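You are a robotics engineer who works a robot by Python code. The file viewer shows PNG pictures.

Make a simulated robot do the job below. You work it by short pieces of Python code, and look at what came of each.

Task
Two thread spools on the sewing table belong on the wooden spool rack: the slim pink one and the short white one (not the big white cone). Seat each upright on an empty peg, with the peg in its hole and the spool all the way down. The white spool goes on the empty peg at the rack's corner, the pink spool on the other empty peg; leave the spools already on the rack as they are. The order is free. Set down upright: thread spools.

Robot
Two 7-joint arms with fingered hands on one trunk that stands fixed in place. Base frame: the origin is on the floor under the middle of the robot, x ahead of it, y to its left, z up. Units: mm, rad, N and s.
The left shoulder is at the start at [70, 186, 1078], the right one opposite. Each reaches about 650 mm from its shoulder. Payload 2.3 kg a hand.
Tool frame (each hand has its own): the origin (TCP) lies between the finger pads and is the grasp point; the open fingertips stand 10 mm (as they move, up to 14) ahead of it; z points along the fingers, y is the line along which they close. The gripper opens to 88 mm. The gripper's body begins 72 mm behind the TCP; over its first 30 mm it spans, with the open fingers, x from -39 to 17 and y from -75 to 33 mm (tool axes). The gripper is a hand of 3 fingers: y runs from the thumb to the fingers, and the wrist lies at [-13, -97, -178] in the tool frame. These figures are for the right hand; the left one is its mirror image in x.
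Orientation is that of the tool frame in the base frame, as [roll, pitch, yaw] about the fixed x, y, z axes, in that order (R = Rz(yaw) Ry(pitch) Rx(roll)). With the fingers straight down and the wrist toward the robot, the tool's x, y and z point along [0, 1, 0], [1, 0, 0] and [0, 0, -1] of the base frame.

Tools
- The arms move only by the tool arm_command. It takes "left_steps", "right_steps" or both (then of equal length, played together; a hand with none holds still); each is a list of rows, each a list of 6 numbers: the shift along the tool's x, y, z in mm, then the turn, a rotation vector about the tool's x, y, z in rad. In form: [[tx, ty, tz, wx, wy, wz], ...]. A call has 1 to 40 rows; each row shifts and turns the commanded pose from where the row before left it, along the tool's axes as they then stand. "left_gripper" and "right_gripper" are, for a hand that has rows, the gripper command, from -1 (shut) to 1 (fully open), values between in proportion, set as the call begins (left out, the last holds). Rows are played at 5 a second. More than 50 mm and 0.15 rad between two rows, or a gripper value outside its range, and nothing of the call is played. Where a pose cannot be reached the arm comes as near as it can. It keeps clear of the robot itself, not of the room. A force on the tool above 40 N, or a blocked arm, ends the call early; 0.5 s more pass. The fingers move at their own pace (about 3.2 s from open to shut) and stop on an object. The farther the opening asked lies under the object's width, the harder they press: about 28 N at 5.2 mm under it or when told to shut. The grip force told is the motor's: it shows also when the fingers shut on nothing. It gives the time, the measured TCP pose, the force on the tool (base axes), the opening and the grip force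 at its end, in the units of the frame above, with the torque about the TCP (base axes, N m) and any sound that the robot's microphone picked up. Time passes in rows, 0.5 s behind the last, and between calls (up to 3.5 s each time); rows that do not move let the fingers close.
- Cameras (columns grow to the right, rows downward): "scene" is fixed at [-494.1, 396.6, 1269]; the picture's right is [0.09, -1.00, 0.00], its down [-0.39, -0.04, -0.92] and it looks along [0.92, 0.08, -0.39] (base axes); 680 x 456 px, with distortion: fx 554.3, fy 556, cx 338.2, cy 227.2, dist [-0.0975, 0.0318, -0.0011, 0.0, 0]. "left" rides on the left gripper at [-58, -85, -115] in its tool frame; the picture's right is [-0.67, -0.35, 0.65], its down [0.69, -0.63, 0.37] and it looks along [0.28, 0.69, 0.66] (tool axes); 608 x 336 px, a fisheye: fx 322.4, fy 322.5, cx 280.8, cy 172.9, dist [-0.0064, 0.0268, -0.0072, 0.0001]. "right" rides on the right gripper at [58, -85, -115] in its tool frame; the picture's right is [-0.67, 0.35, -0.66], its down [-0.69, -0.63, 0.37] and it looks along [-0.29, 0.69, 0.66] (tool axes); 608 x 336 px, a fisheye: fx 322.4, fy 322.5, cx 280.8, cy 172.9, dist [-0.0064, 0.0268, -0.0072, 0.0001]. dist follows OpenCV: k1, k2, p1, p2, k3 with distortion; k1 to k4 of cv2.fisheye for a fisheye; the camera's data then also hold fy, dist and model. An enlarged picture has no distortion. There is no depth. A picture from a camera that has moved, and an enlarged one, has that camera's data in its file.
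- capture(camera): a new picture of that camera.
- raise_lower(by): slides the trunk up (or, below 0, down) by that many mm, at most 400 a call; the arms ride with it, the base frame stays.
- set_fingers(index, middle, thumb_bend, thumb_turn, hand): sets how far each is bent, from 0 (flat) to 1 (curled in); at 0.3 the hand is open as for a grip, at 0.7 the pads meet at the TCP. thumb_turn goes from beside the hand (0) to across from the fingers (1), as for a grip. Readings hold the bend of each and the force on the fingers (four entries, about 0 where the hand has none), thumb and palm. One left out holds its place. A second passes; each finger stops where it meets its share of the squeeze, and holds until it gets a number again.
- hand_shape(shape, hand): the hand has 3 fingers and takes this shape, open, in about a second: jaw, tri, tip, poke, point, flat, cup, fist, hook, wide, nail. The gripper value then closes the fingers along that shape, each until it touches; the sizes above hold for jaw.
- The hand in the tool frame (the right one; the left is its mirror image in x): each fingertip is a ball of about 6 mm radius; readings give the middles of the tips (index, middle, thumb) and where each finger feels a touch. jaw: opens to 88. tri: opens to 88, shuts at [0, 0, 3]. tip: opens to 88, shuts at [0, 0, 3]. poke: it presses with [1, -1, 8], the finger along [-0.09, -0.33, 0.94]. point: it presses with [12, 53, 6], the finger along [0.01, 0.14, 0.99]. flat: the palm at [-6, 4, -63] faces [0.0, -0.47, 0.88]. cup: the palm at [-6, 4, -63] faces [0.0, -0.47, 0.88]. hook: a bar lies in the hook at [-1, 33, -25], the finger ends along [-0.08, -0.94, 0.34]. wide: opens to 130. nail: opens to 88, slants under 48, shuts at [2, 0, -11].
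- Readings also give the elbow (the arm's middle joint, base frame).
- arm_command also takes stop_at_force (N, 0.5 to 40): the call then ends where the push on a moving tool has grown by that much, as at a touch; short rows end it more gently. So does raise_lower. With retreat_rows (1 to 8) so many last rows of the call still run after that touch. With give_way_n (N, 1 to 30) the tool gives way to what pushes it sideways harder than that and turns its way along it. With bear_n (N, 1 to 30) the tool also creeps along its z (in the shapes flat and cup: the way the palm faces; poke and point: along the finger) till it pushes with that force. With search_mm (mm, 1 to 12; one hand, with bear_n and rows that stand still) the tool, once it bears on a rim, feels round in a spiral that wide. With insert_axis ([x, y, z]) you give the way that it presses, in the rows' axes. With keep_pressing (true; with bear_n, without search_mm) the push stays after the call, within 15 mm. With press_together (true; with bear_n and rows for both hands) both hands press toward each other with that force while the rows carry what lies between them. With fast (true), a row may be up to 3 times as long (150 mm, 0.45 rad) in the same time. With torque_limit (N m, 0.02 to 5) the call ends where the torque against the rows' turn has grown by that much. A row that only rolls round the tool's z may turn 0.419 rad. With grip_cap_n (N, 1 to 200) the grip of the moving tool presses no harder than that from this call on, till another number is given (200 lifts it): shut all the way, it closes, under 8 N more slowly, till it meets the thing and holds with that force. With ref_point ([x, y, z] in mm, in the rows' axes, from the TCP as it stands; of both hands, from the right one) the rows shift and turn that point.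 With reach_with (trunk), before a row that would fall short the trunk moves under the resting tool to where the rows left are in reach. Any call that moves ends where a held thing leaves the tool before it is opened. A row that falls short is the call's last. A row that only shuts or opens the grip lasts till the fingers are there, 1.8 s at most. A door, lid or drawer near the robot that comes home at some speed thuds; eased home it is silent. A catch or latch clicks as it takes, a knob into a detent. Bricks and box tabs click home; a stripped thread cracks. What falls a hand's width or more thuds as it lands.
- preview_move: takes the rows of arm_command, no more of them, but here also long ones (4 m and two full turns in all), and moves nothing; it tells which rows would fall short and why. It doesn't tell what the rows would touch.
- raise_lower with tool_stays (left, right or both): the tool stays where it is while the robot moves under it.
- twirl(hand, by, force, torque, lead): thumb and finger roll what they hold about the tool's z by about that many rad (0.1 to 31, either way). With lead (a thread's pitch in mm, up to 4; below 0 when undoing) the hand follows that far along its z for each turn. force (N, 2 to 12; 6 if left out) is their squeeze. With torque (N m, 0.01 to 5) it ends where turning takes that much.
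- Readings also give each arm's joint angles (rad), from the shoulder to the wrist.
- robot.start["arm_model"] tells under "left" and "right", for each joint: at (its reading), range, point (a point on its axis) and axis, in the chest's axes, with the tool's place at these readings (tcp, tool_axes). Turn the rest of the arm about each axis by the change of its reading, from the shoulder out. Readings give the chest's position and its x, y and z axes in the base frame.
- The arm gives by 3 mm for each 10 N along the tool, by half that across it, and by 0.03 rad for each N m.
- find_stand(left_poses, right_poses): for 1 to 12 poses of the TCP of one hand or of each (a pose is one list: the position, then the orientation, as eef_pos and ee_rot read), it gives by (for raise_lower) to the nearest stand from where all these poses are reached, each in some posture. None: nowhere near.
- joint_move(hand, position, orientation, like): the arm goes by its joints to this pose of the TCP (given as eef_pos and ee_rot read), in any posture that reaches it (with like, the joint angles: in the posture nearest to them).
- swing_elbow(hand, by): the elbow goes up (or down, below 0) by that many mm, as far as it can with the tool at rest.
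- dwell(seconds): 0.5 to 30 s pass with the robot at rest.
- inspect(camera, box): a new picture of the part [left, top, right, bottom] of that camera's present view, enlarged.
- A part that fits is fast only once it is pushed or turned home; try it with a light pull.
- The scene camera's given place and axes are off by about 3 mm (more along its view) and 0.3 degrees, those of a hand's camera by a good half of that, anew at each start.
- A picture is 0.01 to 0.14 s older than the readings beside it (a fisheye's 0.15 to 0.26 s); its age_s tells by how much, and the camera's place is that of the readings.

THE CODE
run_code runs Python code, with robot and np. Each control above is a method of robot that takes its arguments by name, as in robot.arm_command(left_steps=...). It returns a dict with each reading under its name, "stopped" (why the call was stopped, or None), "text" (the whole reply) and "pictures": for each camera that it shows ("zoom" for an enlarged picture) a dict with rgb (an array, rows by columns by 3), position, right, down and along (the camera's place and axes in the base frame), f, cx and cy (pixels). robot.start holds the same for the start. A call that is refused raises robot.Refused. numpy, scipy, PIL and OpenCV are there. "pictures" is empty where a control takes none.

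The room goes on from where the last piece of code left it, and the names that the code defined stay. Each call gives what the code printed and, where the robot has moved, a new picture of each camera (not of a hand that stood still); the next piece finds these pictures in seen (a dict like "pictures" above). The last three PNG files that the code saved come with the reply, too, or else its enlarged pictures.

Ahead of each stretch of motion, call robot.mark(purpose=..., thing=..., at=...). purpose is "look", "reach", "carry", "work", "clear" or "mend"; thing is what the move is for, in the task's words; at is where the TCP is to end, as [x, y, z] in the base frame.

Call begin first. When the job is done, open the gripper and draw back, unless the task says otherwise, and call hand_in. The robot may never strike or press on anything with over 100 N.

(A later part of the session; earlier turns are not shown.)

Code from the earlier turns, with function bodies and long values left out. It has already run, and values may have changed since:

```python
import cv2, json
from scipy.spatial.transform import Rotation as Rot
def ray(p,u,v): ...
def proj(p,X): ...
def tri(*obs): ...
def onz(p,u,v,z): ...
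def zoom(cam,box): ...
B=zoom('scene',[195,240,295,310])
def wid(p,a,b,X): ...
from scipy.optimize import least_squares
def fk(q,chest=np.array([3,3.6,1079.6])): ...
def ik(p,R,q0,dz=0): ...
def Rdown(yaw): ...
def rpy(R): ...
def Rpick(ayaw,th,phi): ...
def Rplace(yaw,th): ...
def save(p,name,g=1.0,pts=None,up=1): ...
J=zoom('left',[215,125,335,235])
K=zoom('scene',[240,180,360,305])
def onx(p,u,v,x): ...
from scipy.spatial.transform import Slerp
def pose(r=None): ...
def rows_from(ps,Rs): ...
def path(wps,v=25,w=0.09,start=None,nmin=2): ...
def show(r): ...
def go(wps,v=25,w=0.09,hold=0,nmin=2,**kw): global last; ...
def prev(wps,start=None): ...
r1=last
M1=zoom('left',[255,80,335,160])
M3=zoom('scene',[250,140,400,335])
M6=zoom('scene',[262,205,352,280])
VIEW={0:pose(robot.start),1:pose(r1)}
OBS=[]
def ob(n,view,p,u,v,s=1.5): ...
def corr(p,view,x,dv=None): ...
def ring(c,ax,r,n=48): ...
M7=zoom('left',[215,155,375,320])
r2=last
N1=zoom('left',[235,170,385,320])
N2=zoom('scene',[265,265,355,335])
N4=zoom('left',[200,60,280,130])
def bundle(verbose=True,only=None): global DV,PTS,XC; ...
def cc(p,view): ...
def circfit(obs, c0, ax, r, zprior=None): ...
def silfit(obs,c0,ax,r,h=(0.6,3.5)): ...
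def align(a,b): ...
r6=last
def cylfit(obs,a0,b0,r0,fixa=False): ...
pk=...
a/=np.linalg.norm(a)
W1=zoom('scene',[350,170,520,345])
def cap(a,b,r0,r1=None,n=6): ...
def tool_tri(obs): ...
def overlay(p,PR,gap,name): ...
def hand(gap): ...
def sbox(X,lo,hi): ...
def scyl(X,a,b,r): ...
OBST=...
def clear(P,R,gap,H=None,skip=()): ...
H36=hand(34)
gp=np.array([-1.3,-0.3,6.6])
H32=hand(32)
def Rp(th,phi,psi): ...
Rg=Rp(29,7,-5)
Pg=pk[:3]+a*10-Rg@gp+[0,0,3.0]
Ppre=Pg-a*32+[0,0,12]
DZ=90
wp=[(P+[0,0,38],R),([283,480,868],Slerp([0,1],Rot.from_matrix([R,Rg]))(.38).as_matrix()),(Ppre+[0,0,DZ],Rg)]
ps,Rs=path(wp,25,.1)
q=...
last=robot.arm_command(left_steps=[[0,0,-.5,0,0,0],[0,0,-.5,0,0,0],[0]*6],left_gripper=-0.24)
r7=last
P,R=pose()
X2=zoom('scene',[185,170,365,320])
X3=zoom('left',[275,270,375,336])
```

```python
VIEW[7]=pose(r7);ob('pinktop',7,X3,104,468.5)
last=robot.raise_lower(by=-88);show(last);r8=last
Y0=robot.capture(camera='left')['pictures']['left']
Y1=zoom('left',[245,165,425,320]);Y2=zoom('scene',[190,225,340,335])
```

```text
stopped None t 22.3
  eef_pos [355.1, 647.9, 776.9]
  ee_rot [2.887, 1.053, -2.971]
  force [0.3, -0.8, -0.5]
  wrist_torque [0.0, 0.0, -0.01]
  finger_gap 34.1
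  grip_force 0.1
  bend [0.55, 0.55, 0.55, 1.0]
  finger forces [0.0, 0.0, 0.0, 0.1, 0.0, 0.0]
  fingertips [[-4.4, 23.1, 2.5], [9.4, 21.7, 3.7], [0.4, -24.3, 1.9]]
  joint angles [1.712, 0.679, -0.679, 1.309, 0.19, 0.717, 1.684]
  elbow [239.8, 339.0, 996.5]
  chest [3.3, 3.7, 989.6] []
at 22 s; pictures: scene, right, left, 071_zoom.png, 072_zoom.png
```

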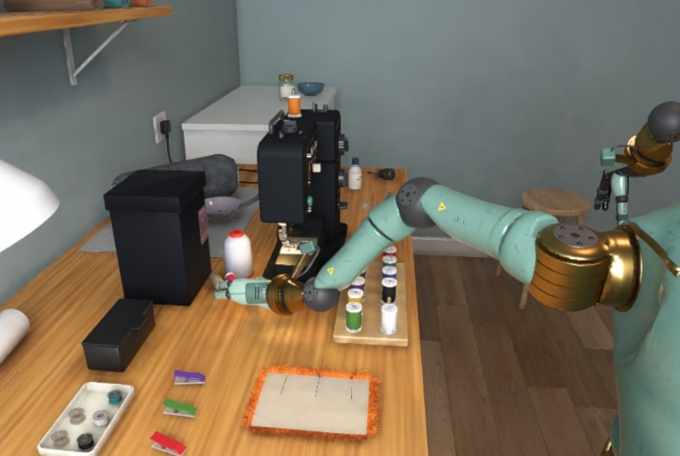

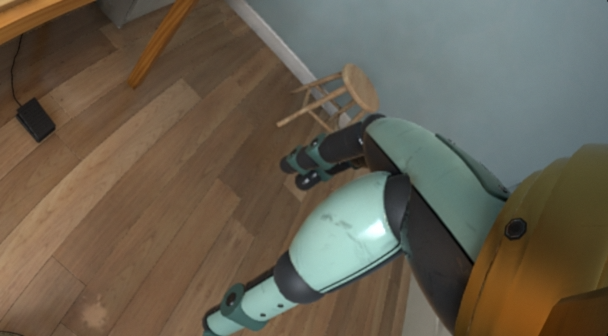

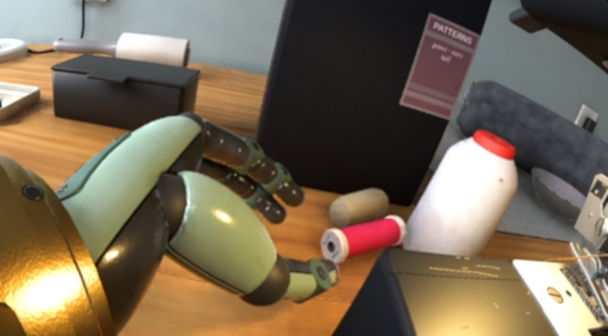

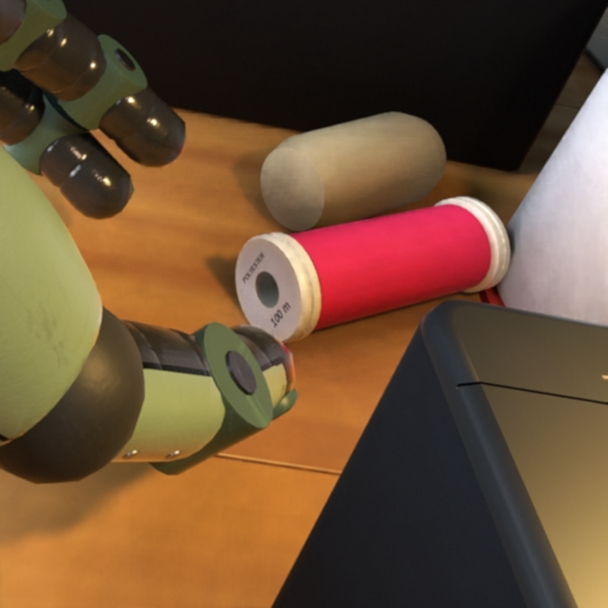

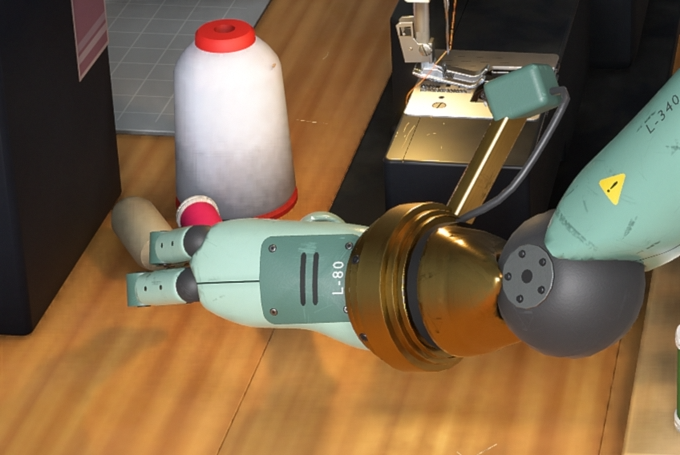

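```python
VIEW[8]=pose(r8);VIEW[6]=pose(r6)
ob('pinktop',8,Y1,267,289.5)
ob('beige',8,Y1,292,188,3);ob('beige',1,M1,193,393,3);ob('beige','s',B,184,300,2)
ob('armc','s',K,250,307,2.5);ob('armc',0,J,208,451,4);ob('armc',2,N4,122,178,8);ob('armc',8,Y1,428,308,8)
# tool-fixed: (tool point, is tip, hand view, cam view, pic,u,v,sigma)
TF=[]
for hv,p,u,v in [(1,M3,401,68),(6,W1,387,157),(7,X2,478,220),(8,Y2,570,283)]:TF.append(([13,-97,-178],0,hv,'s',p,u,v,2))
t1=np.array(r1['left_fingertips']);t2=np.array(r2['left_fingertips']);t8=np.array(r8['left_fingertips'])
for t,s_,l_ in zip(t1,[(246,327),(213,345),(427,400)],[(273,98),(215,158),(443,470)]):TF+=[(t,1,1,'s',M6,*s_,3),(t,1,1,1,M7,*l_,5)]
for t,s_,l_ in zip(t2[[0,2]],[(247,241),(410,318)],[(220,74),(378,422)]):TF+=[(t,1,2,'s',N2,*s_,3),(t,1,2,2,N1,*l_,5)]
for t,l_ in zip(t8,[(154,135),(102,188),(254,366)]):TF+=[(t,1,8,8,Y1,*l_,5)]
def bundle(verbose=True,only=None):
    global XC,PTS,DV,TD
    names=sorted({o[0] for o in OBS});vs=sorted(VIEW);k0=18+6*len(vs)
    X0=np.array([tri(*[(o[2],o[3],o[4]) for o in OBS if o[0]==n])[0] for n in names])
    sg=np.array([[2]*3+[.01]*3 if v==4 else [.7]*3+[.002]*3 for v in vs])
    def f(x):
        dv=x[18:k0].reshape(-1,6);X=x[k0:].reshape(-1,3);r=[]
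        for n,view,p,u,v,s in OBS:
            q=corr(p,view,x,None if view=='s' else dv[vs.index(view)]);r+=list((proj(q,X[names.index(n)])[0]-[u,v])/s)
        for Xt,tip,hv,view,p,u,v,s in TF:
            d=dv[vs.index(hv)];P,R=VIEW[hv];Xw=P+d[:3]+Rot.from_rotvec(d[3:]).as_matrix()@R@(np.array(Xt)+(x[12:15] if tip else x[15:18]))
            r+=list((proj(corr(p,view,x,None if view=='s' else d),Xw)[0]-[u,v])/s)
        return np.r_[r,x[:3]/3,x[3:6]/.005,x[6:9]/1.8,x[9:12]/.003,x[12:15]/[.5,.5,2],x[15:18]/2,(dv/sg).ravel()]
    s=least_squares(f,np.r_[np.zeros(k0),X0.ravel()],x_scale='jac')
    XC=s.x[:12];TD=s.x[12:18];DV=dict(zip(vs,s.x[18:k0].reshape(-1,6)));PTS=dict(zip(names,s.x[k0:].reshape(-1,3)))
    if verbose:
        print('rms',np.sqrt(np.mean(s.fun[:2*len(OBS)]**2)),'scene',XC[:3],XC[3:6]*1e3,'hand',XC[6:9],XC[9:12]*1e3,'tip/wrist',TD)
        for k in DV:print(' view',k,DV[k][:3],DV[k][3:]*1e3)
        for n in names:
            if only is None or n in only:print(' ',n,PTS[n])
        print([(OBS[i][0],OBS[i][1],s.fun[2*i:2*i+2]) for i in range(len(OBS)) if abs(s.fun[2*i:2*i+2]).max()>1.5],s.fun[2*len(OBS):][:2*len(TF)])
OLD=dict(PTS);OLDXC=XC.copy()
bundle(only=['pinktop','beige','armc','thr','peg1','peg2','black','white'])
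```

```text
rms 0.27468721948275626 scene [ 4.53  1.33 -0.87] [-4.23 -0.57 -2.98] hand [ 1.4  -0.3  -2.08] [-0.7  -0.11  1.53] tip/wrist [-0.56 -0.07  1.23  0.22 -0.33 -0.89]
 view 0 [-0.97 -0.23 -0.44] [-0.65  1.16  0.32]
 view 1 [ 0.94 -0.42 -0.14] [-0.5  -0.15  0.03]
 view 2 [0.39 0.16 0.06] [ 0.65 -0.05  0.17]
 view 4 [1.43 1.26 2.21] [ 2.01 -2.7   0.29]
 view 5 [-0.5   0.17  0.41] [ 0.61 -0.2  -0.06]
 view 6 [-0.   -0.02 -0.  ] [ 0.02 -0.01  0.01]
 view 7 [-0.69  0.46  0.32] [1.57 0.27 0.81]
 view 8 [ 0.41 -0.34 -0.43] [-0.42  0.42 -0.26]
  armc [357.51 579.49 828.49]
  beige [389.62 692.02 760.53]
  black [358.2  380.81 805.65]
  peg1 [270.29 380.93 797.39]
  peg2 [314.01 380.79 797.51]
  pinktop [379.35 659.49 759.63]
  thr [268.71 521.08 749.64]
  white [299.14 518.03 792.  ]
[] [ 0.62  0.16 -0.03 -0.01 -1.25 -0.44  0.58  0.49  0.43  1.09  0.67  1.38
  1.18  0.3   1.02  0.09 -0.39 -0.25 -1.06  0.96  0.07  0.81 -0.44 -0.63
 -0.12 -0.66 -0.72 -1.78 -0.81 -0.94  0.71 -0.03 -1.36  1.21]
at 22 s; pictures: none, as the robot has not moved
```

```python
Bs,M1c,Y1c,X3c=cc(B,'s'),cc(M1,1),cc(Y1,8),cc(X3,7)
pk2,e=cylfit([(Bs,[(211,243),(219,221),(243,210),(268,217),(319,322),(310,346),(283,356),(258,347),(248,325)]),(M1c,[(260,185),(275,152),(320,136),(368,148),(386,180),(244,460),(262,498),(315,514)]),(Y1c,[(460,197),(495,213),(510,255),(495,285),(270,233),(236,275)]),(X3c,[(412,265),(462,298),(487,365),(470,408),(65,425),(105,376),(132,554)])],PTS['pinktop'],PTS['pinktop']+[49,26,0],10,True)
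a=pk2[3:6]-pk2[:3];LP=np.linalg.norm(a);a/=LP;a[2]=0;n=np.array([-a[1],a[0],0]);print(pk2,LP,np.degrees(np.arctan2(a[1],a[0])),e)
SH=np.array([-1.4,-.2,3.6]);_h2=hand
def hand(gap):return {k:v+[2.0,.4,-2.3,0] for k,v in _h2(gap).items()}
OB0=dict(OBST);OBST={k:(lambda X,f=f:f(X-SH)) for k,f in OB0.items()}
H34=hand(34);H18=hand(17)
Rg=Rp(29,7,-5);gp=np.array([0.7,-.2,4.2]);Pg=pk2[:3]+a*10.5-Rg@gp+[0,0,2.2]
print(Pg,clear(Pg,Rg,34,H34)[:8],clear(Pg,Rg,17,H18)[:3])
for t in t8:
    X=Pg+Rg@(t+TD[:3])-pk2[:3];print('tip s,n,z',X@a,X@n,X[2])
P,R=pose();print(P,Rot.from_matrix(Rg@R.T).as_rotvec())
for f in (.25,.5,.75):print(clear(P+(Pg-P)*f,Rg,34,H34)[:3])
```

```text
[379.63 659.55 759.67 428.42 685.21 759.72   9.75] 55.12323341582974 27.747096809347145 [ 0.28 -1.12 -0.06 -0.22  1.07 -1.77 -0.33 -0.87  0.69 -0.47  0.78 -1.
 -1.54 -0.66 -0.93  2.22 -1.06 -0.48 -0.61 -0.53 -0.25 -1.21  0.41  0.29
  1.79  0.58  1.68  0.45  0.53  0.14 -0.24  1.4   0.28  0.21]
[385.9  663.04 764.52] [(1.8, 'middle', 'table'), (2.8, 'index', 'beige'), (4.1, 'thumb', 'table'), (4.9, 'thumb', 'base'), (9.3, 'middle', 'beige'), (13.9, 'cam', 'arm'), (13.9, 'thumb', 'arm'), (14.0, 'index', 'table')] [(0.8, 'middle', 'table'), (4.7, 'index', 'beige'), (5.1, 'thumb', 'table')]
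tip s,n,z 14.793379206387202 22.13402455960056 10.167142715226191
tip s,n,z 9.187818942344775 22.781951757482762 -2.560695330664089
tip s,n,z 7.85556023673238 -24.005009622044454 0.512371354074503
[355.1 647.9 776.9] [-0.  0.  0.]
[(11.1, 'middle', 'table'), (13.3, 'thumb', 'table'), (16.6, 'thumb', 'arm')]
[(8.0, 'middle', 'table'), (10.2, 'thumb', 'table'), (14.4, 'thumb', 'base')]
[(4.9, 'middle', 'table'), (7.1, 'thumb', 'table'), (9.5, 'thumb', 'base')]
at 22 s; pictures: none, as the robot has not moved
```

```python
Pg=Pg+a*1.0+[0,0,.3]
robot.mark(purpose='reach',thing='pink spool',at=list(Pg))
go([(Pg,Rg)],v=5,hold=2,stop_at_force=4);r9=last
Z4=zoom('left',[245,165,385,305]);Z5=zoom('scene',[190,225,340,335])
```

```text
stopped None t 25.0
  eef_pos [387.6, 664.7, 763.9]
  ee_rot [2.887, 1.053, -2.971]
  force [0.3, 0.5, 1.9]
  wrist_torque [0.01, 0.0, 0.0]
  finger_gap 34.1
  grip_force 0.0
  bend [0.55, 0.55, 0.54, 1.0]
  finger forces [0.1, 1.5, 0.0, 0.0, 0.5, 0.0]
  fingertips [[-4.4, 23.1, 2.5], [9.4, 21.7, 3.7], [0.5, -23.1, 1.1]]
  joint angles [1.522, 0.703, -0.599, 0.969, 0.339, 0.513, 1.604]
  elbow [234.9, 342.5, 961.9]
  chest [3.1, 3.4, 989.6] [('left_mean force', [-0.78, 1.0, 1.5]), ('left_touch', [None, [12.7, 20.6, 10.3], [-2.0, -37.5, -13.9]]), ('right_mean force', [0.09, 0.32, 0.25]), ("left joints allow a turn about the tool's z of", [0.698, -1.047])]
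at 25 s; pictures: scene, left, 075_zoom.png, 076_zoom.png
```

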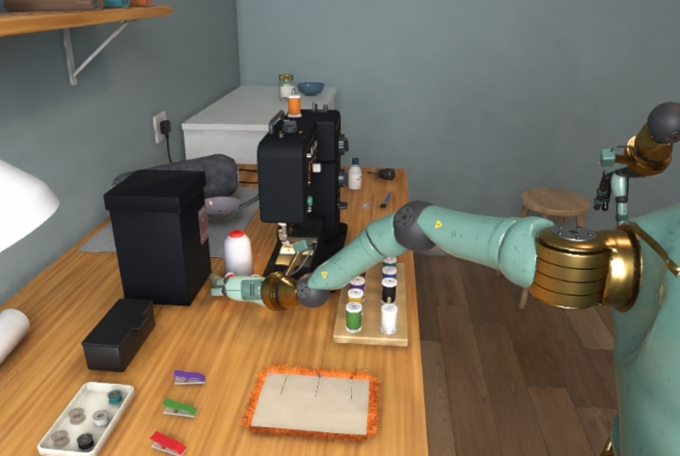

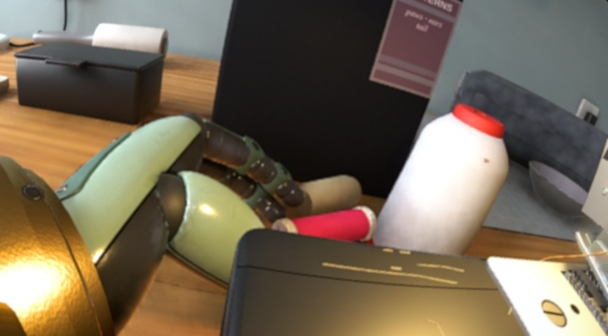

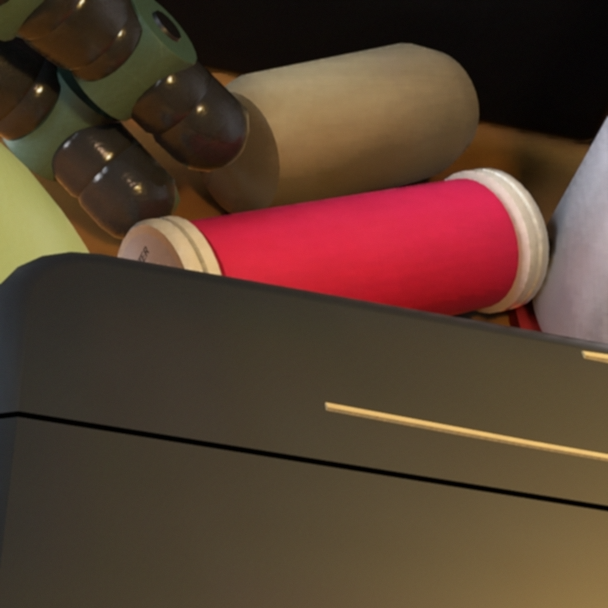

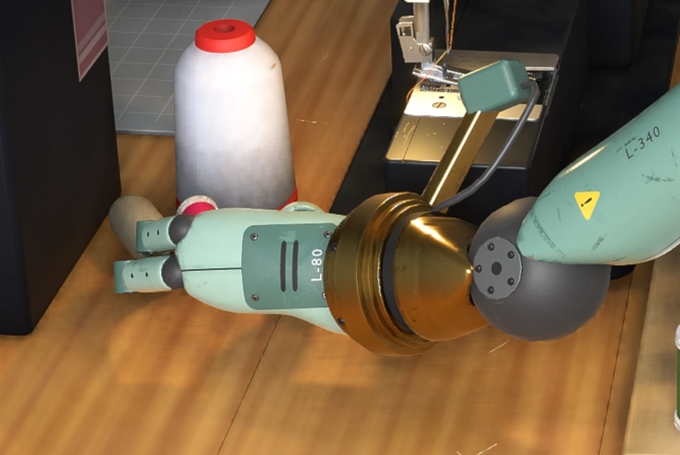

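```python
P,R=pose()
print([None if t is None else P+R@np.array(t) for t in last['left_touch']])
d=R.T@(np.array([0,0,1.6])-a*.6)
last=robot.arm_command(left_steps=[list(d)+[0,0,0],[0]*6,[0]*6],left_gripper=-1,grip_cap_n=12);show(last);r10=last
Z6=zoom('left',[245,165,385,305]);Z7=zoom('scene',[190,225,340,335])
```

```text
[None, array([381.67, 686.54, 750.5 ]), array([391.9 , 625.06, 767.62])]
stopped None t 26.1
  eef_pos [388.0, 664.0, 765.1]
  ee_rot [2.887, 1.055, -2.974]
  force [-0.5, 0.0, 1.0]
  wrist_torque [0.06, -0.01, -0.01]
  finger_gap 14.2
  grip_force 1.8
  bend [0.65, 0.65, 0.62, 1.0]
  finger forces [0.7, 2.1, 0.0, 0.0, 1.6, 0.0]
  fingertips [[-4.6, 11.2, 2.5], [9.3, 11.6, 3.8], [0.1, -15.9, 2.6]]
  joint angles [1.532, 0.702, -0.602, 0.977, 0.332, 0.517, 1.606]
  elbow [235.6, 344.3, 967.4]
  chest [3.3, 3.7, 989.6] [('left_mean force', [-0.02, 0.32, 0.97]), ('left_touch', [[-2.9, 7.3, 4.2], [9.5, 8.3, 6.1], [2.5, -11.6, 3.3]]), ('right_mean force', [0.18, -0.33, 0.16]), ("left joints allow a turn about the tool's z of", [0.873, -1.047])]
at 26 s; pictures: scene, left, 079_zoom.png, 080_zoom.png
```

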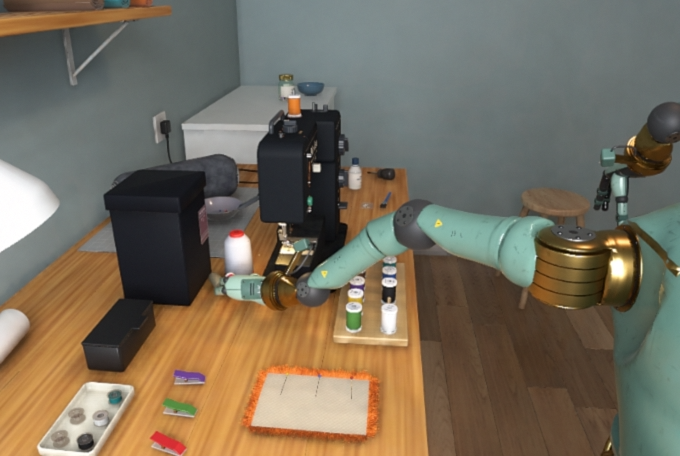

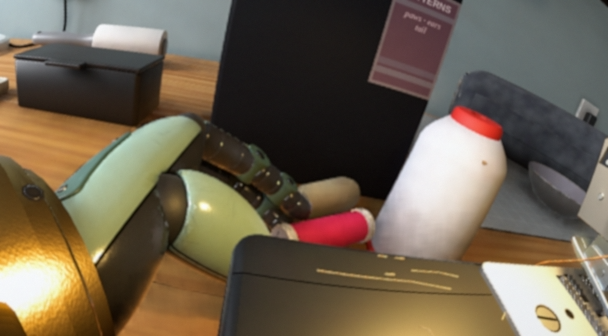

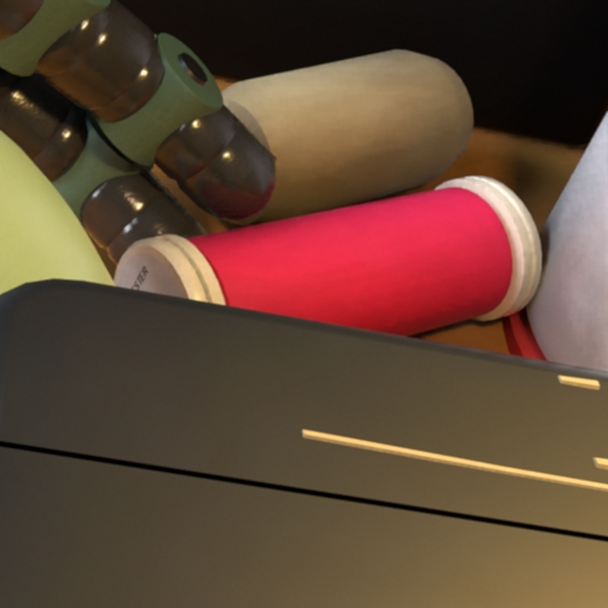

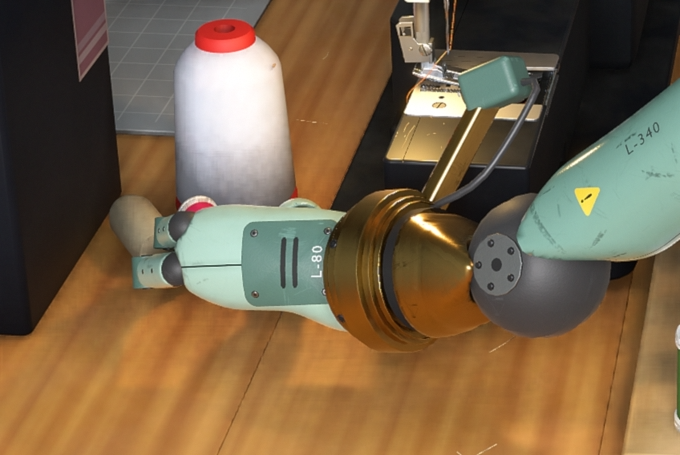

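```python
last=robot.arm_command(left_steps=[[0]*6]);show(last)
if last['left_grip_force']>6 and last['left_finger_gap']>7:
    P,R=pose()
    robot.mark(purpose='carry',thing='pink spool',at=[314,381,810])
    go([(P-a*10+[0,0,7],R),(P-a*36+[0,0,34],R)],v=12,hold=1);r11=last
Z8=zoom('left',[245,165,405,315]);Z9=zoom('scene',[190,215,340,325])
```

```text
stopped None t 26.8
  eef_pos [388.3, 663.7, 765.4]
  ee_rot [2.887, 1.055, -2.974]
  force [0.2, 0.1, 2.9]
  wrist_torque [0.02, -0.05, -0.01]
  finger_gap 13.1
  grip_force 12.2
  bend [0.67, 0.66, 0.62, 1.0]
  finger forces [6.5, 4.9, 0.1, 0.0, 10.0, 0.0]
  fingertips [[-3.5, 10.3, 3.3], [10.1, 10.9, 3.0], [-1.1, -13.9, 1.6]]
  joint angles [1.532, 0.702, -0.602, 0.977, 0.333, 0.515, 1.606]
  elbow [235.2, 342.6, 964.4]
  chest [3.3, 3.2, 989.6] [('left_mean force', [-0.21, 0.16, 1.3]), ('left_touch', [[-2.7, 7.6, 3.9], [8.9, 8.0, 3.6], [1.0, -9.5, 2.1]]), ('right_mean force', [0.08, -0.02, 0.37]), ("left joints allow a turn about the tool's z of", [0.873, -1.047])]
stopped None t 28.3
  eef_pos [355.6, 647.0, 799.8]
  ee_rot [2.889, 1.051, -2.97]
  force [-0.9, 0.5, 0.3]
  wrist_torque [0.02, 0.0, 0.03]
  finger_gap 11.9
  grip_force 12.4
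  bend [0.68, 0.65, 0.63, 1.0]
  finger forces [5.1, 5.3, 0.0, 0.1, 10.0, 0.0]
  fingertips [[-4.9, 8.6, 2.9], [9.4, 10.7, 3.9], [-0.1, -13.9, 1.4]]
  joint angles [1.843, 0.674, -0.733, 1.386, 0.141, 0.714, 1.663]
  elbow [235.5, 340.3, 1018.9]
  chest [3.4, 3.7, 989.6] [('left_touch', [[-2.9, 5.9, 4.0], [7.7, 8.2, 3.1], [1.2, -9.4, 1.7]]), ("left joints allow a turn about the tool's z of", [1.396, -1.571])]
at 28 s; pictures: scene, left, 084_zoom.png, 085_zoom.png
```

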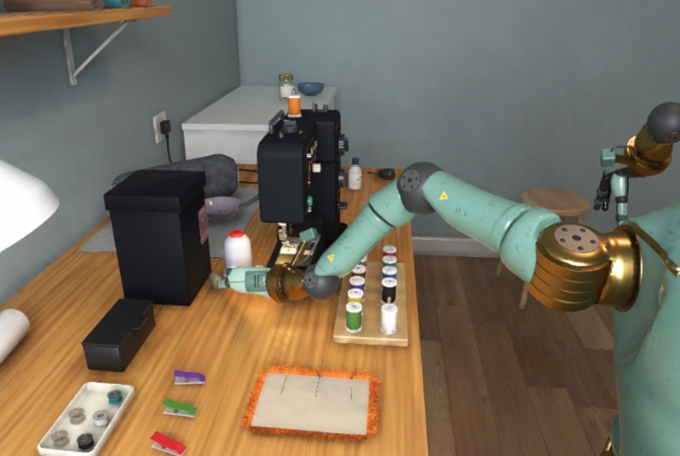

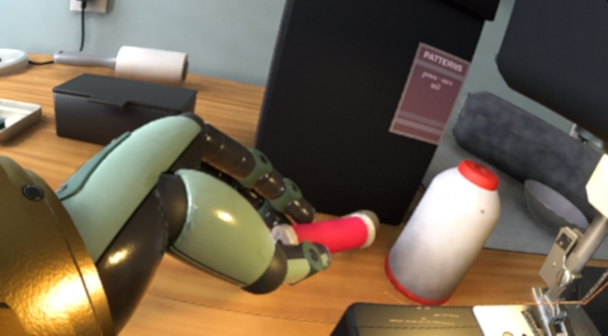

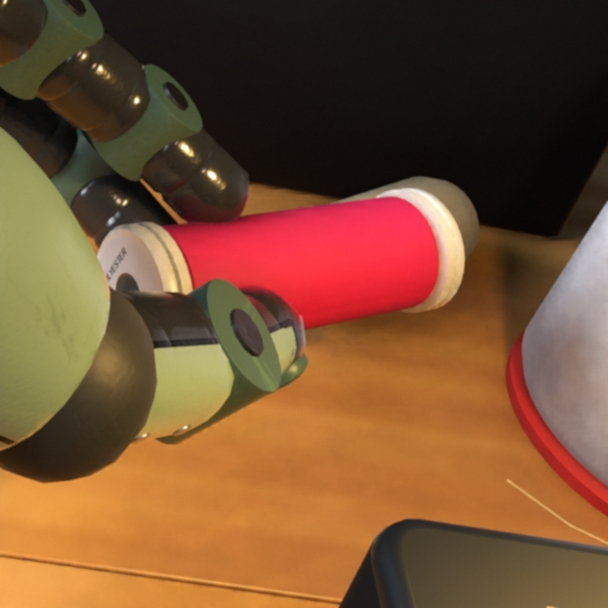

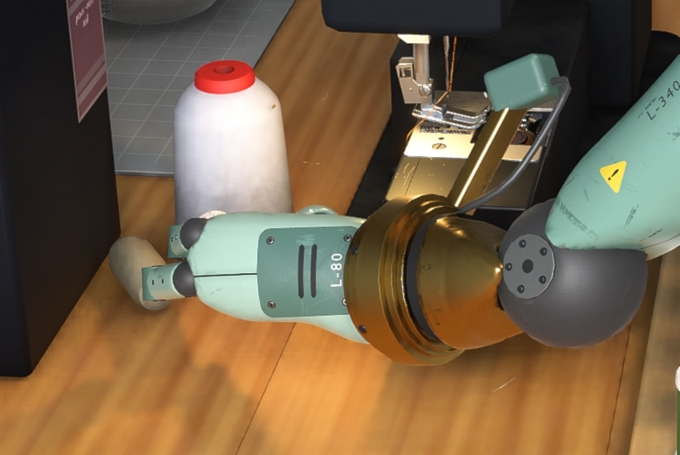

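```python
def spoolfit(obs,t0,b0,holes=(),body=(),L=55.1,r=9.75,rb=9.1):
    x0=np.r_[t0,b0]
    def f(c):
        out=[];t,b=c[:3],c[3:6]
        for p,l in obs:
            d=(b-t)/np.linalg.norm(b-t)
            uv=proj(p,np.vstack([ring(t,b-t,r,180),ring(b,b-t,r,180)])).astype(np.float32);hull=cv2.convexHull(uv)
            out+=[cv2.pointPolygonTest(hull,(float(u),float(v)),True) for u,v in l]
        for p,u,v in holes:out+=list(proj(p,t)[0]-[u,v])
        return np.r_[out,(np.linalg.norm(b-t)-L)*10]
    s=least_squares(lambda d:f(x0+d-20),np.full(6,20.),diff_step=2e-3);x=x0+s.x-20;return x[:3],x[3:],s.fun
P,R=pose();P10,R10=pose(r10)
t0=P+R@R10.T@(pk2[:3]-P10);b0=P+R@R10.T@(pk2[3:6]-P10)
Z8c=corr(Z8,(P,R),XC)
t,b,e=spoolfit([(Z8c,[(403,188),(435,198),(458,228),(465,262),(456,295),(435,309),(137,222),(110,232),(99,250)])],t0,b0,holes=[(Z8c,128,293)])
tt,bt=R.T@(t-P),R.T@(b-P);print(tt,bt,e,R.T@(t0-P),R.T@(b0-P))
save(Z8c,'a.png',1,np.vstack([ring(t,b-t,9.75),ring(b,b-t,9.75),ring(t,b-t,3.2,20)]))
at=(bt-tt)/np.linalg.norm(bt-tt)
def Rup(yaw):
    R0=Rplace(yaw,29);return align(R0@at,[0,0,-1])@R0
Hs=dict(H18);Hs['spool']=np.array(cap(tt+at*5,bt-at*3,10,10,8))
peg2=np.array([314.05,380.85,797.5])
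Rq=Rup(65);Pq=peg2+[0,0,6]-Rq@bt;print(Pq,clear(Pq-[0,0,40],Rq,30,hand(30))[:3])
sl=Slerp([0,1],Rot.from_matrix([R,Rq]))
wp=[([322,605,835],sl(.15).as_matrix()),([300,520,875],sl(.55).as_matrix()),([308,420,876],sl(.95).as_matrix()),(Pq,Rq)]
ps,Rs=path(wp,25,.1);q=np.array(last['left_joint angles'])
for p_,R_ in list(zip(ps,Rs))[::1]:
    q,e,pts=ik(p_,R_,q,-90);print(p_.round(),q,round(e,1),clear(p_,R_,17,Hs)[:2])
prev(wp+[(Pq-[0,0,41],Rq),(Pq+[0,0,20],Rq)])
```

```text
[12.08 -0.88 -2.8 ] [-13.22   2.03  46.05] [-2.29  1.24  0.43 -0.35 -0.89 -0.53  0.04  1.71 -0.52  0.6   0.98 -0.14] [ 9.16 -1.6  -5.73] [-16.72   3.54  42.67]
[322.79 377.27 850.51] [(6.3, 'index', 'spools'), (14.2, 'middle', 'spools'), (27.8, 'thumb', 'spools')]
[356. 647. 800.] [ 1.82  0.68 -0.72  1.35  0.15  0.69  1.66] 0.0 [(19.0, 'spool', 'beige'), (19.0, 'thumb', 'arm')]
[354. 645. 802.] [ 1.84  0.67 -0.74  1.38  0.14  0.7   1.66] 0.0 [(19.0, 'thumb', 'arm'), (21.7, 'spool', 'beige')]
[348. 639. 807.] [ 1.89  0.65 -0.77  1.45  0.09  0.71  1.66] 0.0 [(20.3, 'thumb', 'arm'), (29.5, 'spool', 'beige')]
[340. 630. 815.] [ 1.97  0.61 -0.83  1.56  0.03  0.73  1.66] 0.0 [(20.9, 'thumb', 'arm'), (37.3, 'spool', 'base')]
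[329. 617. 826.] [ 2.06  0.56 -0.91  1.68 -0.05  0.73  1.65] 0.0 [(21.8, 'thumb', 'arm'), (36.8, 'spool', 'arm')]
[321. 603. 836.] [ 2.13  0.49 -0.97  1.78 -0.14  0.71  1.63] 0.0 [(24.4, 'thumb', 'arm'), (26.2, 'spool', 'arm')]
[316. 590. 845.] [ 2.19  0.43 -1.02  1.86 -0.22  0.67  1.61] 0.0 [(14.9, 'spool', 'arm'), (30.0, 'thumb', 'arm')]
[311. 577. 853.] [ 2.25  0.36 -1.06  1.91 -0.3   0.61  1.59] 0.0 [(6.1, 'spool', 'arm'), (38.0, 'thumb', 'arm')]
[307. 565. 860.] [ 2.31  0.3  -1.09  1.95 -0.39  0.54  1.56] 0.0 [(8.5, 'spool', 'arm'), (45.6, 'thumb', 'arm')]
[304. 554. 866.] [ 2.36  0.25 -1.1   1.98 -0.47  0.46  1.54] 0.0 [(14.6, 'spool', 'arm'), (52.4, 'thumb', 'arm')]
[302. 542. 871.] [ 2.4   0.2  -1.09  2.   -0.55  0.37  1.51] 0.0 [(20.1, 'spool', 'arm'), (57.8, 'thumb', 'arm')]
[300. 530. 874.] [ 2.45  0.16 -1.07  2.01 -0.62  0.28  1.49] 0.0 [(24.6, 'spool', 'arm'), (61.4, 'index', 'arm')]
[300. 517. 875.] [ 2.48  0.12 -1.03  2.02 -0.67  0.18  1.46] 0.0 [(27.9, 'spool', 'arm'), (61.4, 'index', 'arm')]
[300. 503. 875.] [ 2.51  0.08 -0.98  2.02 -0.72  0.07  1.43] 0.0 [(31.6, 'spool', 'arm'), (56.8, 'spool', 'spools')]
[301. 490. 876.] [ 2.55  0.06 -0.92  2.02 -0.75 -0.05  1.39] 0.0 [(39.1, 'spool', 'arm'), (43.6, 'spool', 'spools')]
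[302. 476. 876.] [ 2.58  0.04 -0.85  2.01 -0.77 -0.17  1.34] 0.0 [(31.1, 'spool', 'spools'), (49.3, 'spool', 'arm')]
[303. 462. 876.] [ 2.6   0.03 -0.78  1.99 -0.77 -0.28  1.28] 0.0 [(20.6, 'spool', 'spools'), (57.4, 'thumb', 'spools')]
[305. 447. 876.] [ 2.61  0.02 -0.7   1.97 -0.76 -0.4   1.23] 0.0 [(14.9, 'spool', 'spools'), (57.7, 'thumb', 'spools')]
[307. 431. 876.] [ 2.61 -0.   -0.63  1.95 -0.74 -0.51  1.17] 0.0 [(14.6, 'spool', 'spools'), (57.5, 'index', 'spools')]
[309. 414. 875.] [ 2.6  -0.03 -0.57  1.93 -0.72 -0.6   1.14] 0.0 [(15.1, 'spool', 'spools'), (55.8, 'index', 'spools')]
[314. 399. 867.] [ 2.57 -0.06 -0.52  1.93 -0.7  -0.62  1.16] 0.0 [(15.9, 'spool', 'spools'), (48.7, 'index', 'spools')]
[319. 387. 858.] [ 2.53 -0.08 -0.48  1.92 -0.68 -0.64  1.18] 0.0 [(20.5, 'spool', 'spools'), (44.3, 'index', 'spools')]
[322. 380. 852.] [ 2.51 -0.1  -0.46  1.91 -0.67 -0.65  1.19] 0.0 [(20.7, 'spool', 'spools'), (36.5, 'index', 'spools')]
[323. 377. 851.] [ 2.5  -0.1  -0.45  1.91 -0.67 -0.66  1.19] 0.0 [(21.1, 'spool', 'spools'), (33.9, 'index', 'spools')]
every row is in reach
left fingertips at the last pose, as now bent (base frame): [[331.0, 384.0, 865.0], [320.0, 391.0, 872.0], [317.0, 365.0, 870.0]]
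at 28 s; pictures: scene, a.png
```

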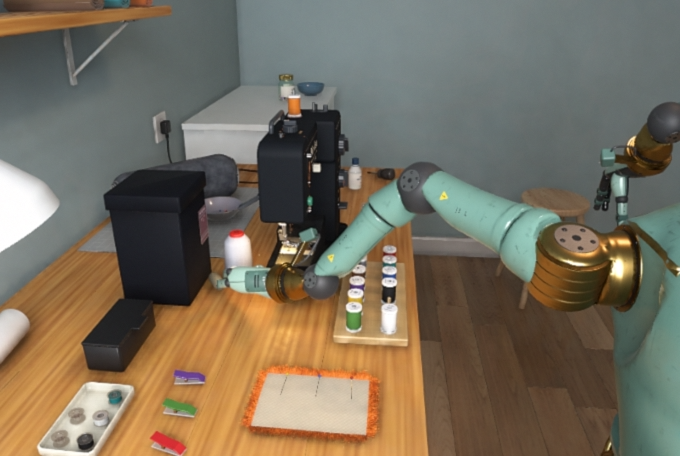

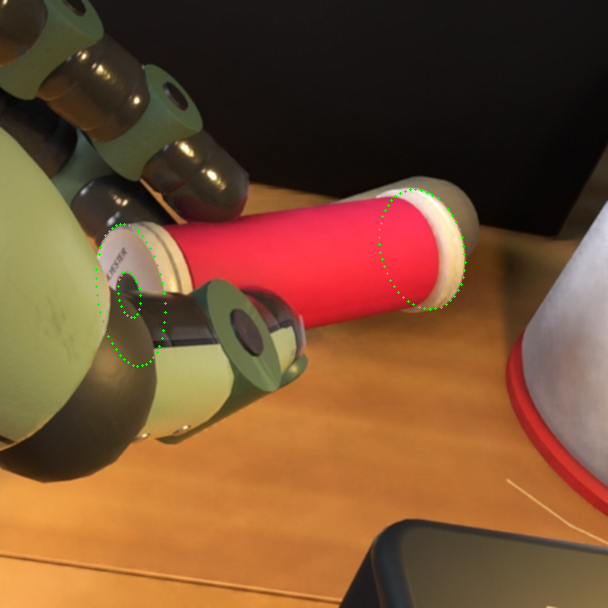

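```python
tt=np.array([11.0,-2.2,-4.6]);bt=np.array([-14.0,0.6,43.6]);at=(bt-tt)/np.linalg.norm(bt-tt)
Rq=Rup(70);Pq=peg2+[0,0,9]-Rq@bt;sl=Slerp([0,1],Rot.from_matrix([R,Rq]))
wp=[([308,610,845],sl(.15).as_matrix()),([290,520,882],sl(.55).as_matrix()),([308,415,882],sl(.95).as_matrix()),(Pq,Rq)]
ps,Rs=path(wp,25,.1);print(sorted([clear(p_,R_,17,Hs)[0] for p_,R_ in zip(ps,Rs)])[:4])
go(wp,v=25,w=.1,hold=2);r12=last
AA1=zoom('left',[255,150,435,310]);AA2=zoom('scene',[355,235,425,310]);AA3=zoom('left',[260,20,460,220])
```

```text
[(19.0, 'spool', 'beige'), (19.8, 'spool', 'spools'), (19.8, 'thumb', 'arm'), (20.2, 'spool', 'spools')]
stopped None t 33.4
  eef_pos [322.8, 379.3, 852.2]
  ee_rot [-3.076, -0.472, 2.766]
  force [-0.2, -0.3, 0.0]
  wrist_torque [0.0, 0.01, 0.02]
  finger_gap 11.8
  grip_force 11.8
  bend [0.69, 0.66, 0.63, 1.0]
  finger forces [4.5, 7.8, 0.0, 0.1, 9.8, 0.0]
  fingertips [[-4.6, 8.0, 3.3], [9.4, 10.7, 3.9], [-0.1, -13.9, 1.4]]
  joint angles [2.52, -0.035, -0.41, 1.864, -0.707, -0.77, 1.274]
  elbow [220.2, 187.4, 1163.6]
  chest [4.0, 0.5, 989.9] [('left_mean force', [0.18, -0.34, -0.29]), ('left_touch', [[-1.5, 6.6, 4.6], [6.9, 8.5, 3.5], [1.3, -9.8, 1.2]]), ('right_mean force', [0.52, 0.04, 0.33]), ("left joints allow a turn about the tool's z of", [2.618, -1.571])]
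at 33 s; pictures: scene, left, 090_zoom.png, 091_zoom.png, 092_zoom.png
```

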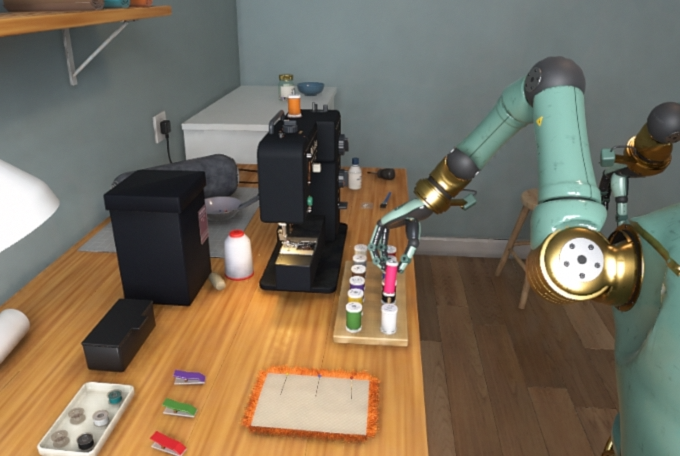

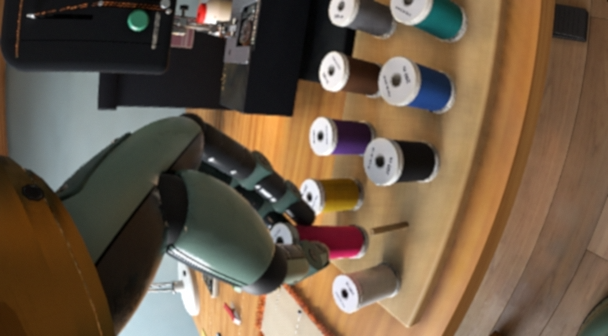

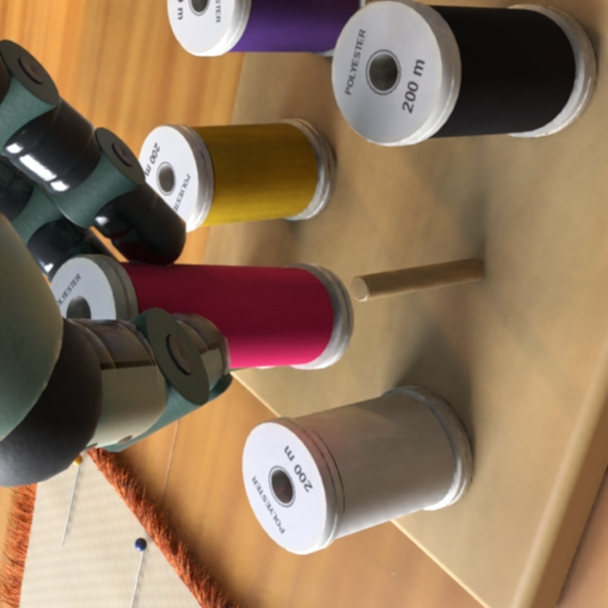

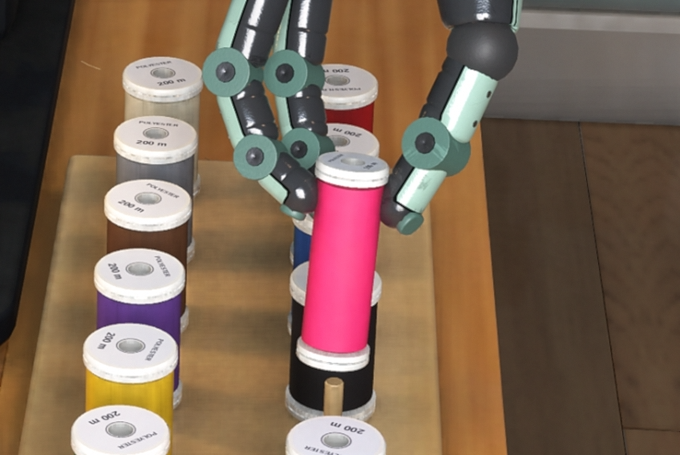

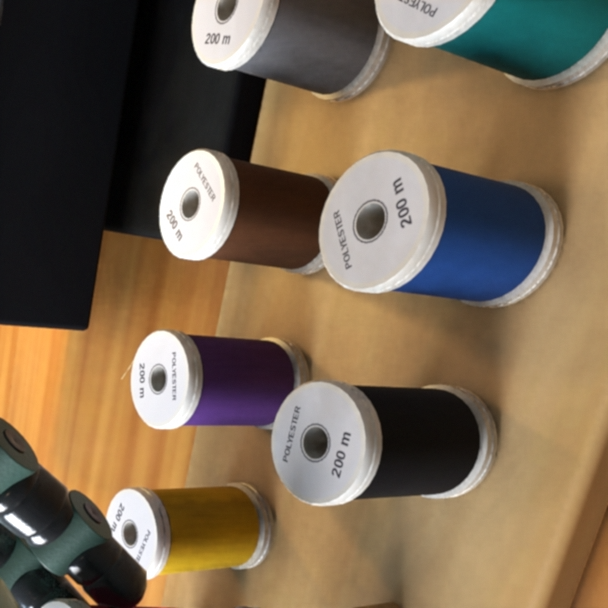

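```python
VIEW[12]=pose(r12)
for n_,p,u,v in [('black',AA1,383,72.5),('yellow',AA1,166,178),('peg2',AA1,359,289),('white2',AA1,282,486),('purple',AA3,158,378.5),('blue',AA3,370,221),('brown',AA3,190,203.5)]:ob(n_,12,p,u,v)
for n_,u,v in [('white2',336,441),('peg2',334,381.5),('yellow',130.5,345.5),('purple',139.5,268.5),('brown',148,198.5),('green',120.5,429.5),('grey',155.5,133),('cream',162,73.5)]:ob(n_,'s',AA2,u,v)
bundle(only=['peg1','peg2','white2','black','green'])
P,R=pose();A1c,A2c=cc(AA1,12),cc(AA2,'s')
t,b,e=spoolfit([(A1c,[(305,263),(330,270),(347,292),(353,322),(345,353),(322,368),(90,254),(65,262),(53,280)]),(A2c,[(315.5,162),(388.5,168),(352,152),(297,356),(369.5,360),(333,373)])],P+R@tt,P+R@bt,holes=[(A2c,352.5,162),(A1c,80,314)])
print(t,b,e,'tilt',np.degrees((t-b)[:2]/55),R.T@(t-P),R.T@(b-P))
pts=np.vstack([ring(t,b-t,9.75),ring(b,b-t,9.75),ring(t,b-t,3.2,20),PTS['peg2'][None]])
save(A1c,'a.png',1,pts);save(A2c,'b.png',1,pts)
```

```text
rms 0.27205819900627415 scene [ 4.57  1.56 -0.85] [-4.29 -0.48 -3.13] hand [ 1.36 -0.25 -1.95] [-0.57 -0.02  1.31] tip/wrist [-0.55 -0.04  1.37  0.22 -0.26 -0.82]
 view 0 [-0.91 -0.2  -0.38] [-0.6   0.97  0.32]
 view 1 [ 1.02 -0.36 -0.09] [-0.45 -0.25 -0.04]
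 view 2 [0.48 0.22 0.11] [ 0.67 -0.08  0.2 ]
 view 4 [1.53 1.35 2.17] [ 2.4  -3.42  0.22]
 view 5 [-0.39  0.24  0.45] [ 0.64 -0.3  -0.09]
 view 6 [ 0. -0.  0.] [0. 0. 0.]
 view 7 [-0.72  0.47  0.32] [1.59 0.29 0.82]
 view 8 [ 0.38 -0.34 -0.45] [-0.42  0.44 -0.26]
 view 12 [-0.31 -0.28 -0.17] [-0.25  0.26  0.39]
  black [358.28 380.9  805.59]
  green [270.06 437.11 805.82]
  peg1 [270.41 381.01 797.27]
  peg2 [314.12 380.88 797.44]
  white2 [270.14 380.66 805.46]
[] [ 0.61  0.13 -0.01  0.   -1.26 -0.45  0.59  0.5   0.44  1.08  0.67  1.39
  1.2   0.3   1.02  0.09 -0.38 -0.24 -1.07  0.98  0.09  0.8  -0.44 -0.62
 -0.1  -0.67 -0.74 -1.77 -0.81 -0.94  0.71 -0.03 -1.36  1.22]
[319.35 378.7  861.81] [309.27 381.71 807.65] [-0.86 -0.27  0.73  0.81 -0.72  0.16  0.83  1.1   0.79 -0.14  0.1  -1.45
 -0.03 -0.71 -2.75 -0.27  1.49  0.83  1.58  0.71] tilt [10.49 -3.14] [ 7.03 -2.29 -7.06] [-8.26  0.29 45.88]
at 33 s; pictures: a.png, b.png
```

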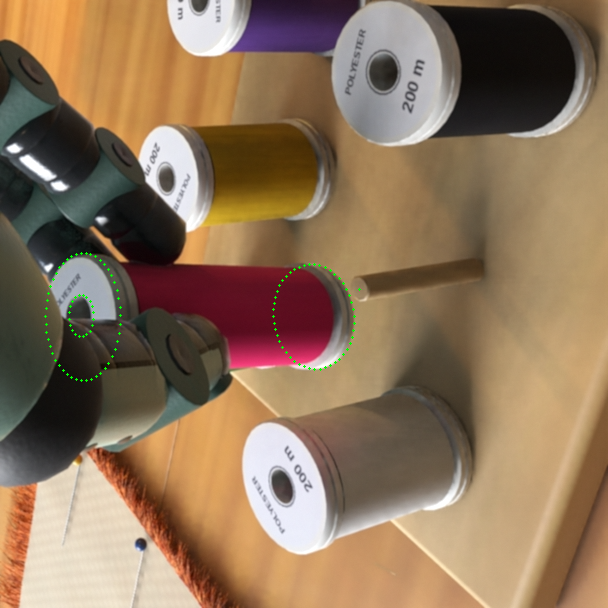

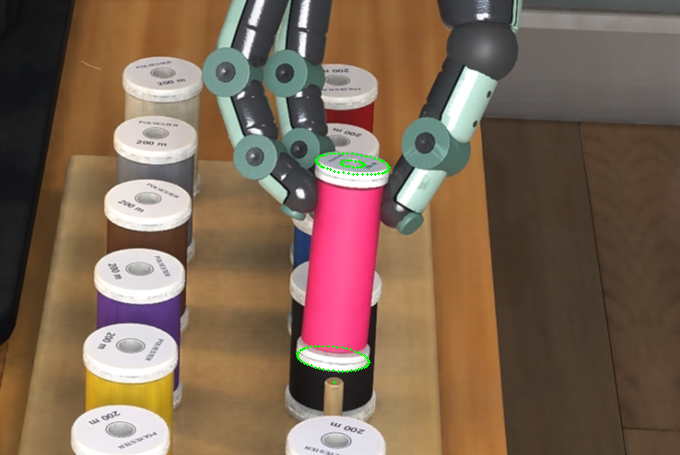

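```python
tt,bt=R.T@(t-P),R.T@(b-P);HIST=[(33.4,tt,bt)]
peg2=PTS['peg2'].copy()
piv=np.array([4,-2,3.]);Cr=Rot.from_rotvec([0,np.radians(1.0),0]).as_matrix()
tp,bp=piv+Cr@(tt-piv),piv+Cr@(bt-piv)
Rn=align(R@(bp-tp),[0,0,-1])@R;Pn=peg2+[0,0,3]-Rn@bp;print(Pn-P)
go([(Pn,Rn)],v=6,w=.07,hold=1);r13=last
BB1=zoom('left',[255,150,435,310]);BB2=zoom('scene',[355,235,425,310]);BB3=zoom('left',[320,200,400,280])
```

```text
[-3.55  1.69 -5.34]
stopped None t 34.5
  eef_pos [319.4, 382.1, 848.1]
  ee_rot [-3.095, -0.266, 2.771]
  force [0.3, 0.6, -0.6]
  wrist_torque [-0.02, 0.04, 0.0]
  finger_gap 12.0
  grip_force 12.2
  bend [0.69, 0.66, 0.63, 1.0]
  finger forces [4.9, 8.7, 0.0, 0.0, 10.6, 0.1]
  fingertips [[-4.6, 8.0, 3.3], [9.4, 10.7, 3.9], [-0.1, -13.9, 1.4]]
  joint angles [2.618, -0.045, -0.494, 2.051, -0.742, -0.485, 1.377]
  elbow [202.2, 185.1, 1174.6]
  chest [3.1, 2.8, 990.8] [('left_touch', [[-2.0, 5.8, 3.6], [7.0, 8.3, 3.4], [1.1, -10.1, 2.0]]), ("left joints allow a turn about the tool's z of", [0.698, -1.92])]
at 35 s; pictures: scene, left, 095_zoom.png, 096_zoom.png, 097_zoom.png
```

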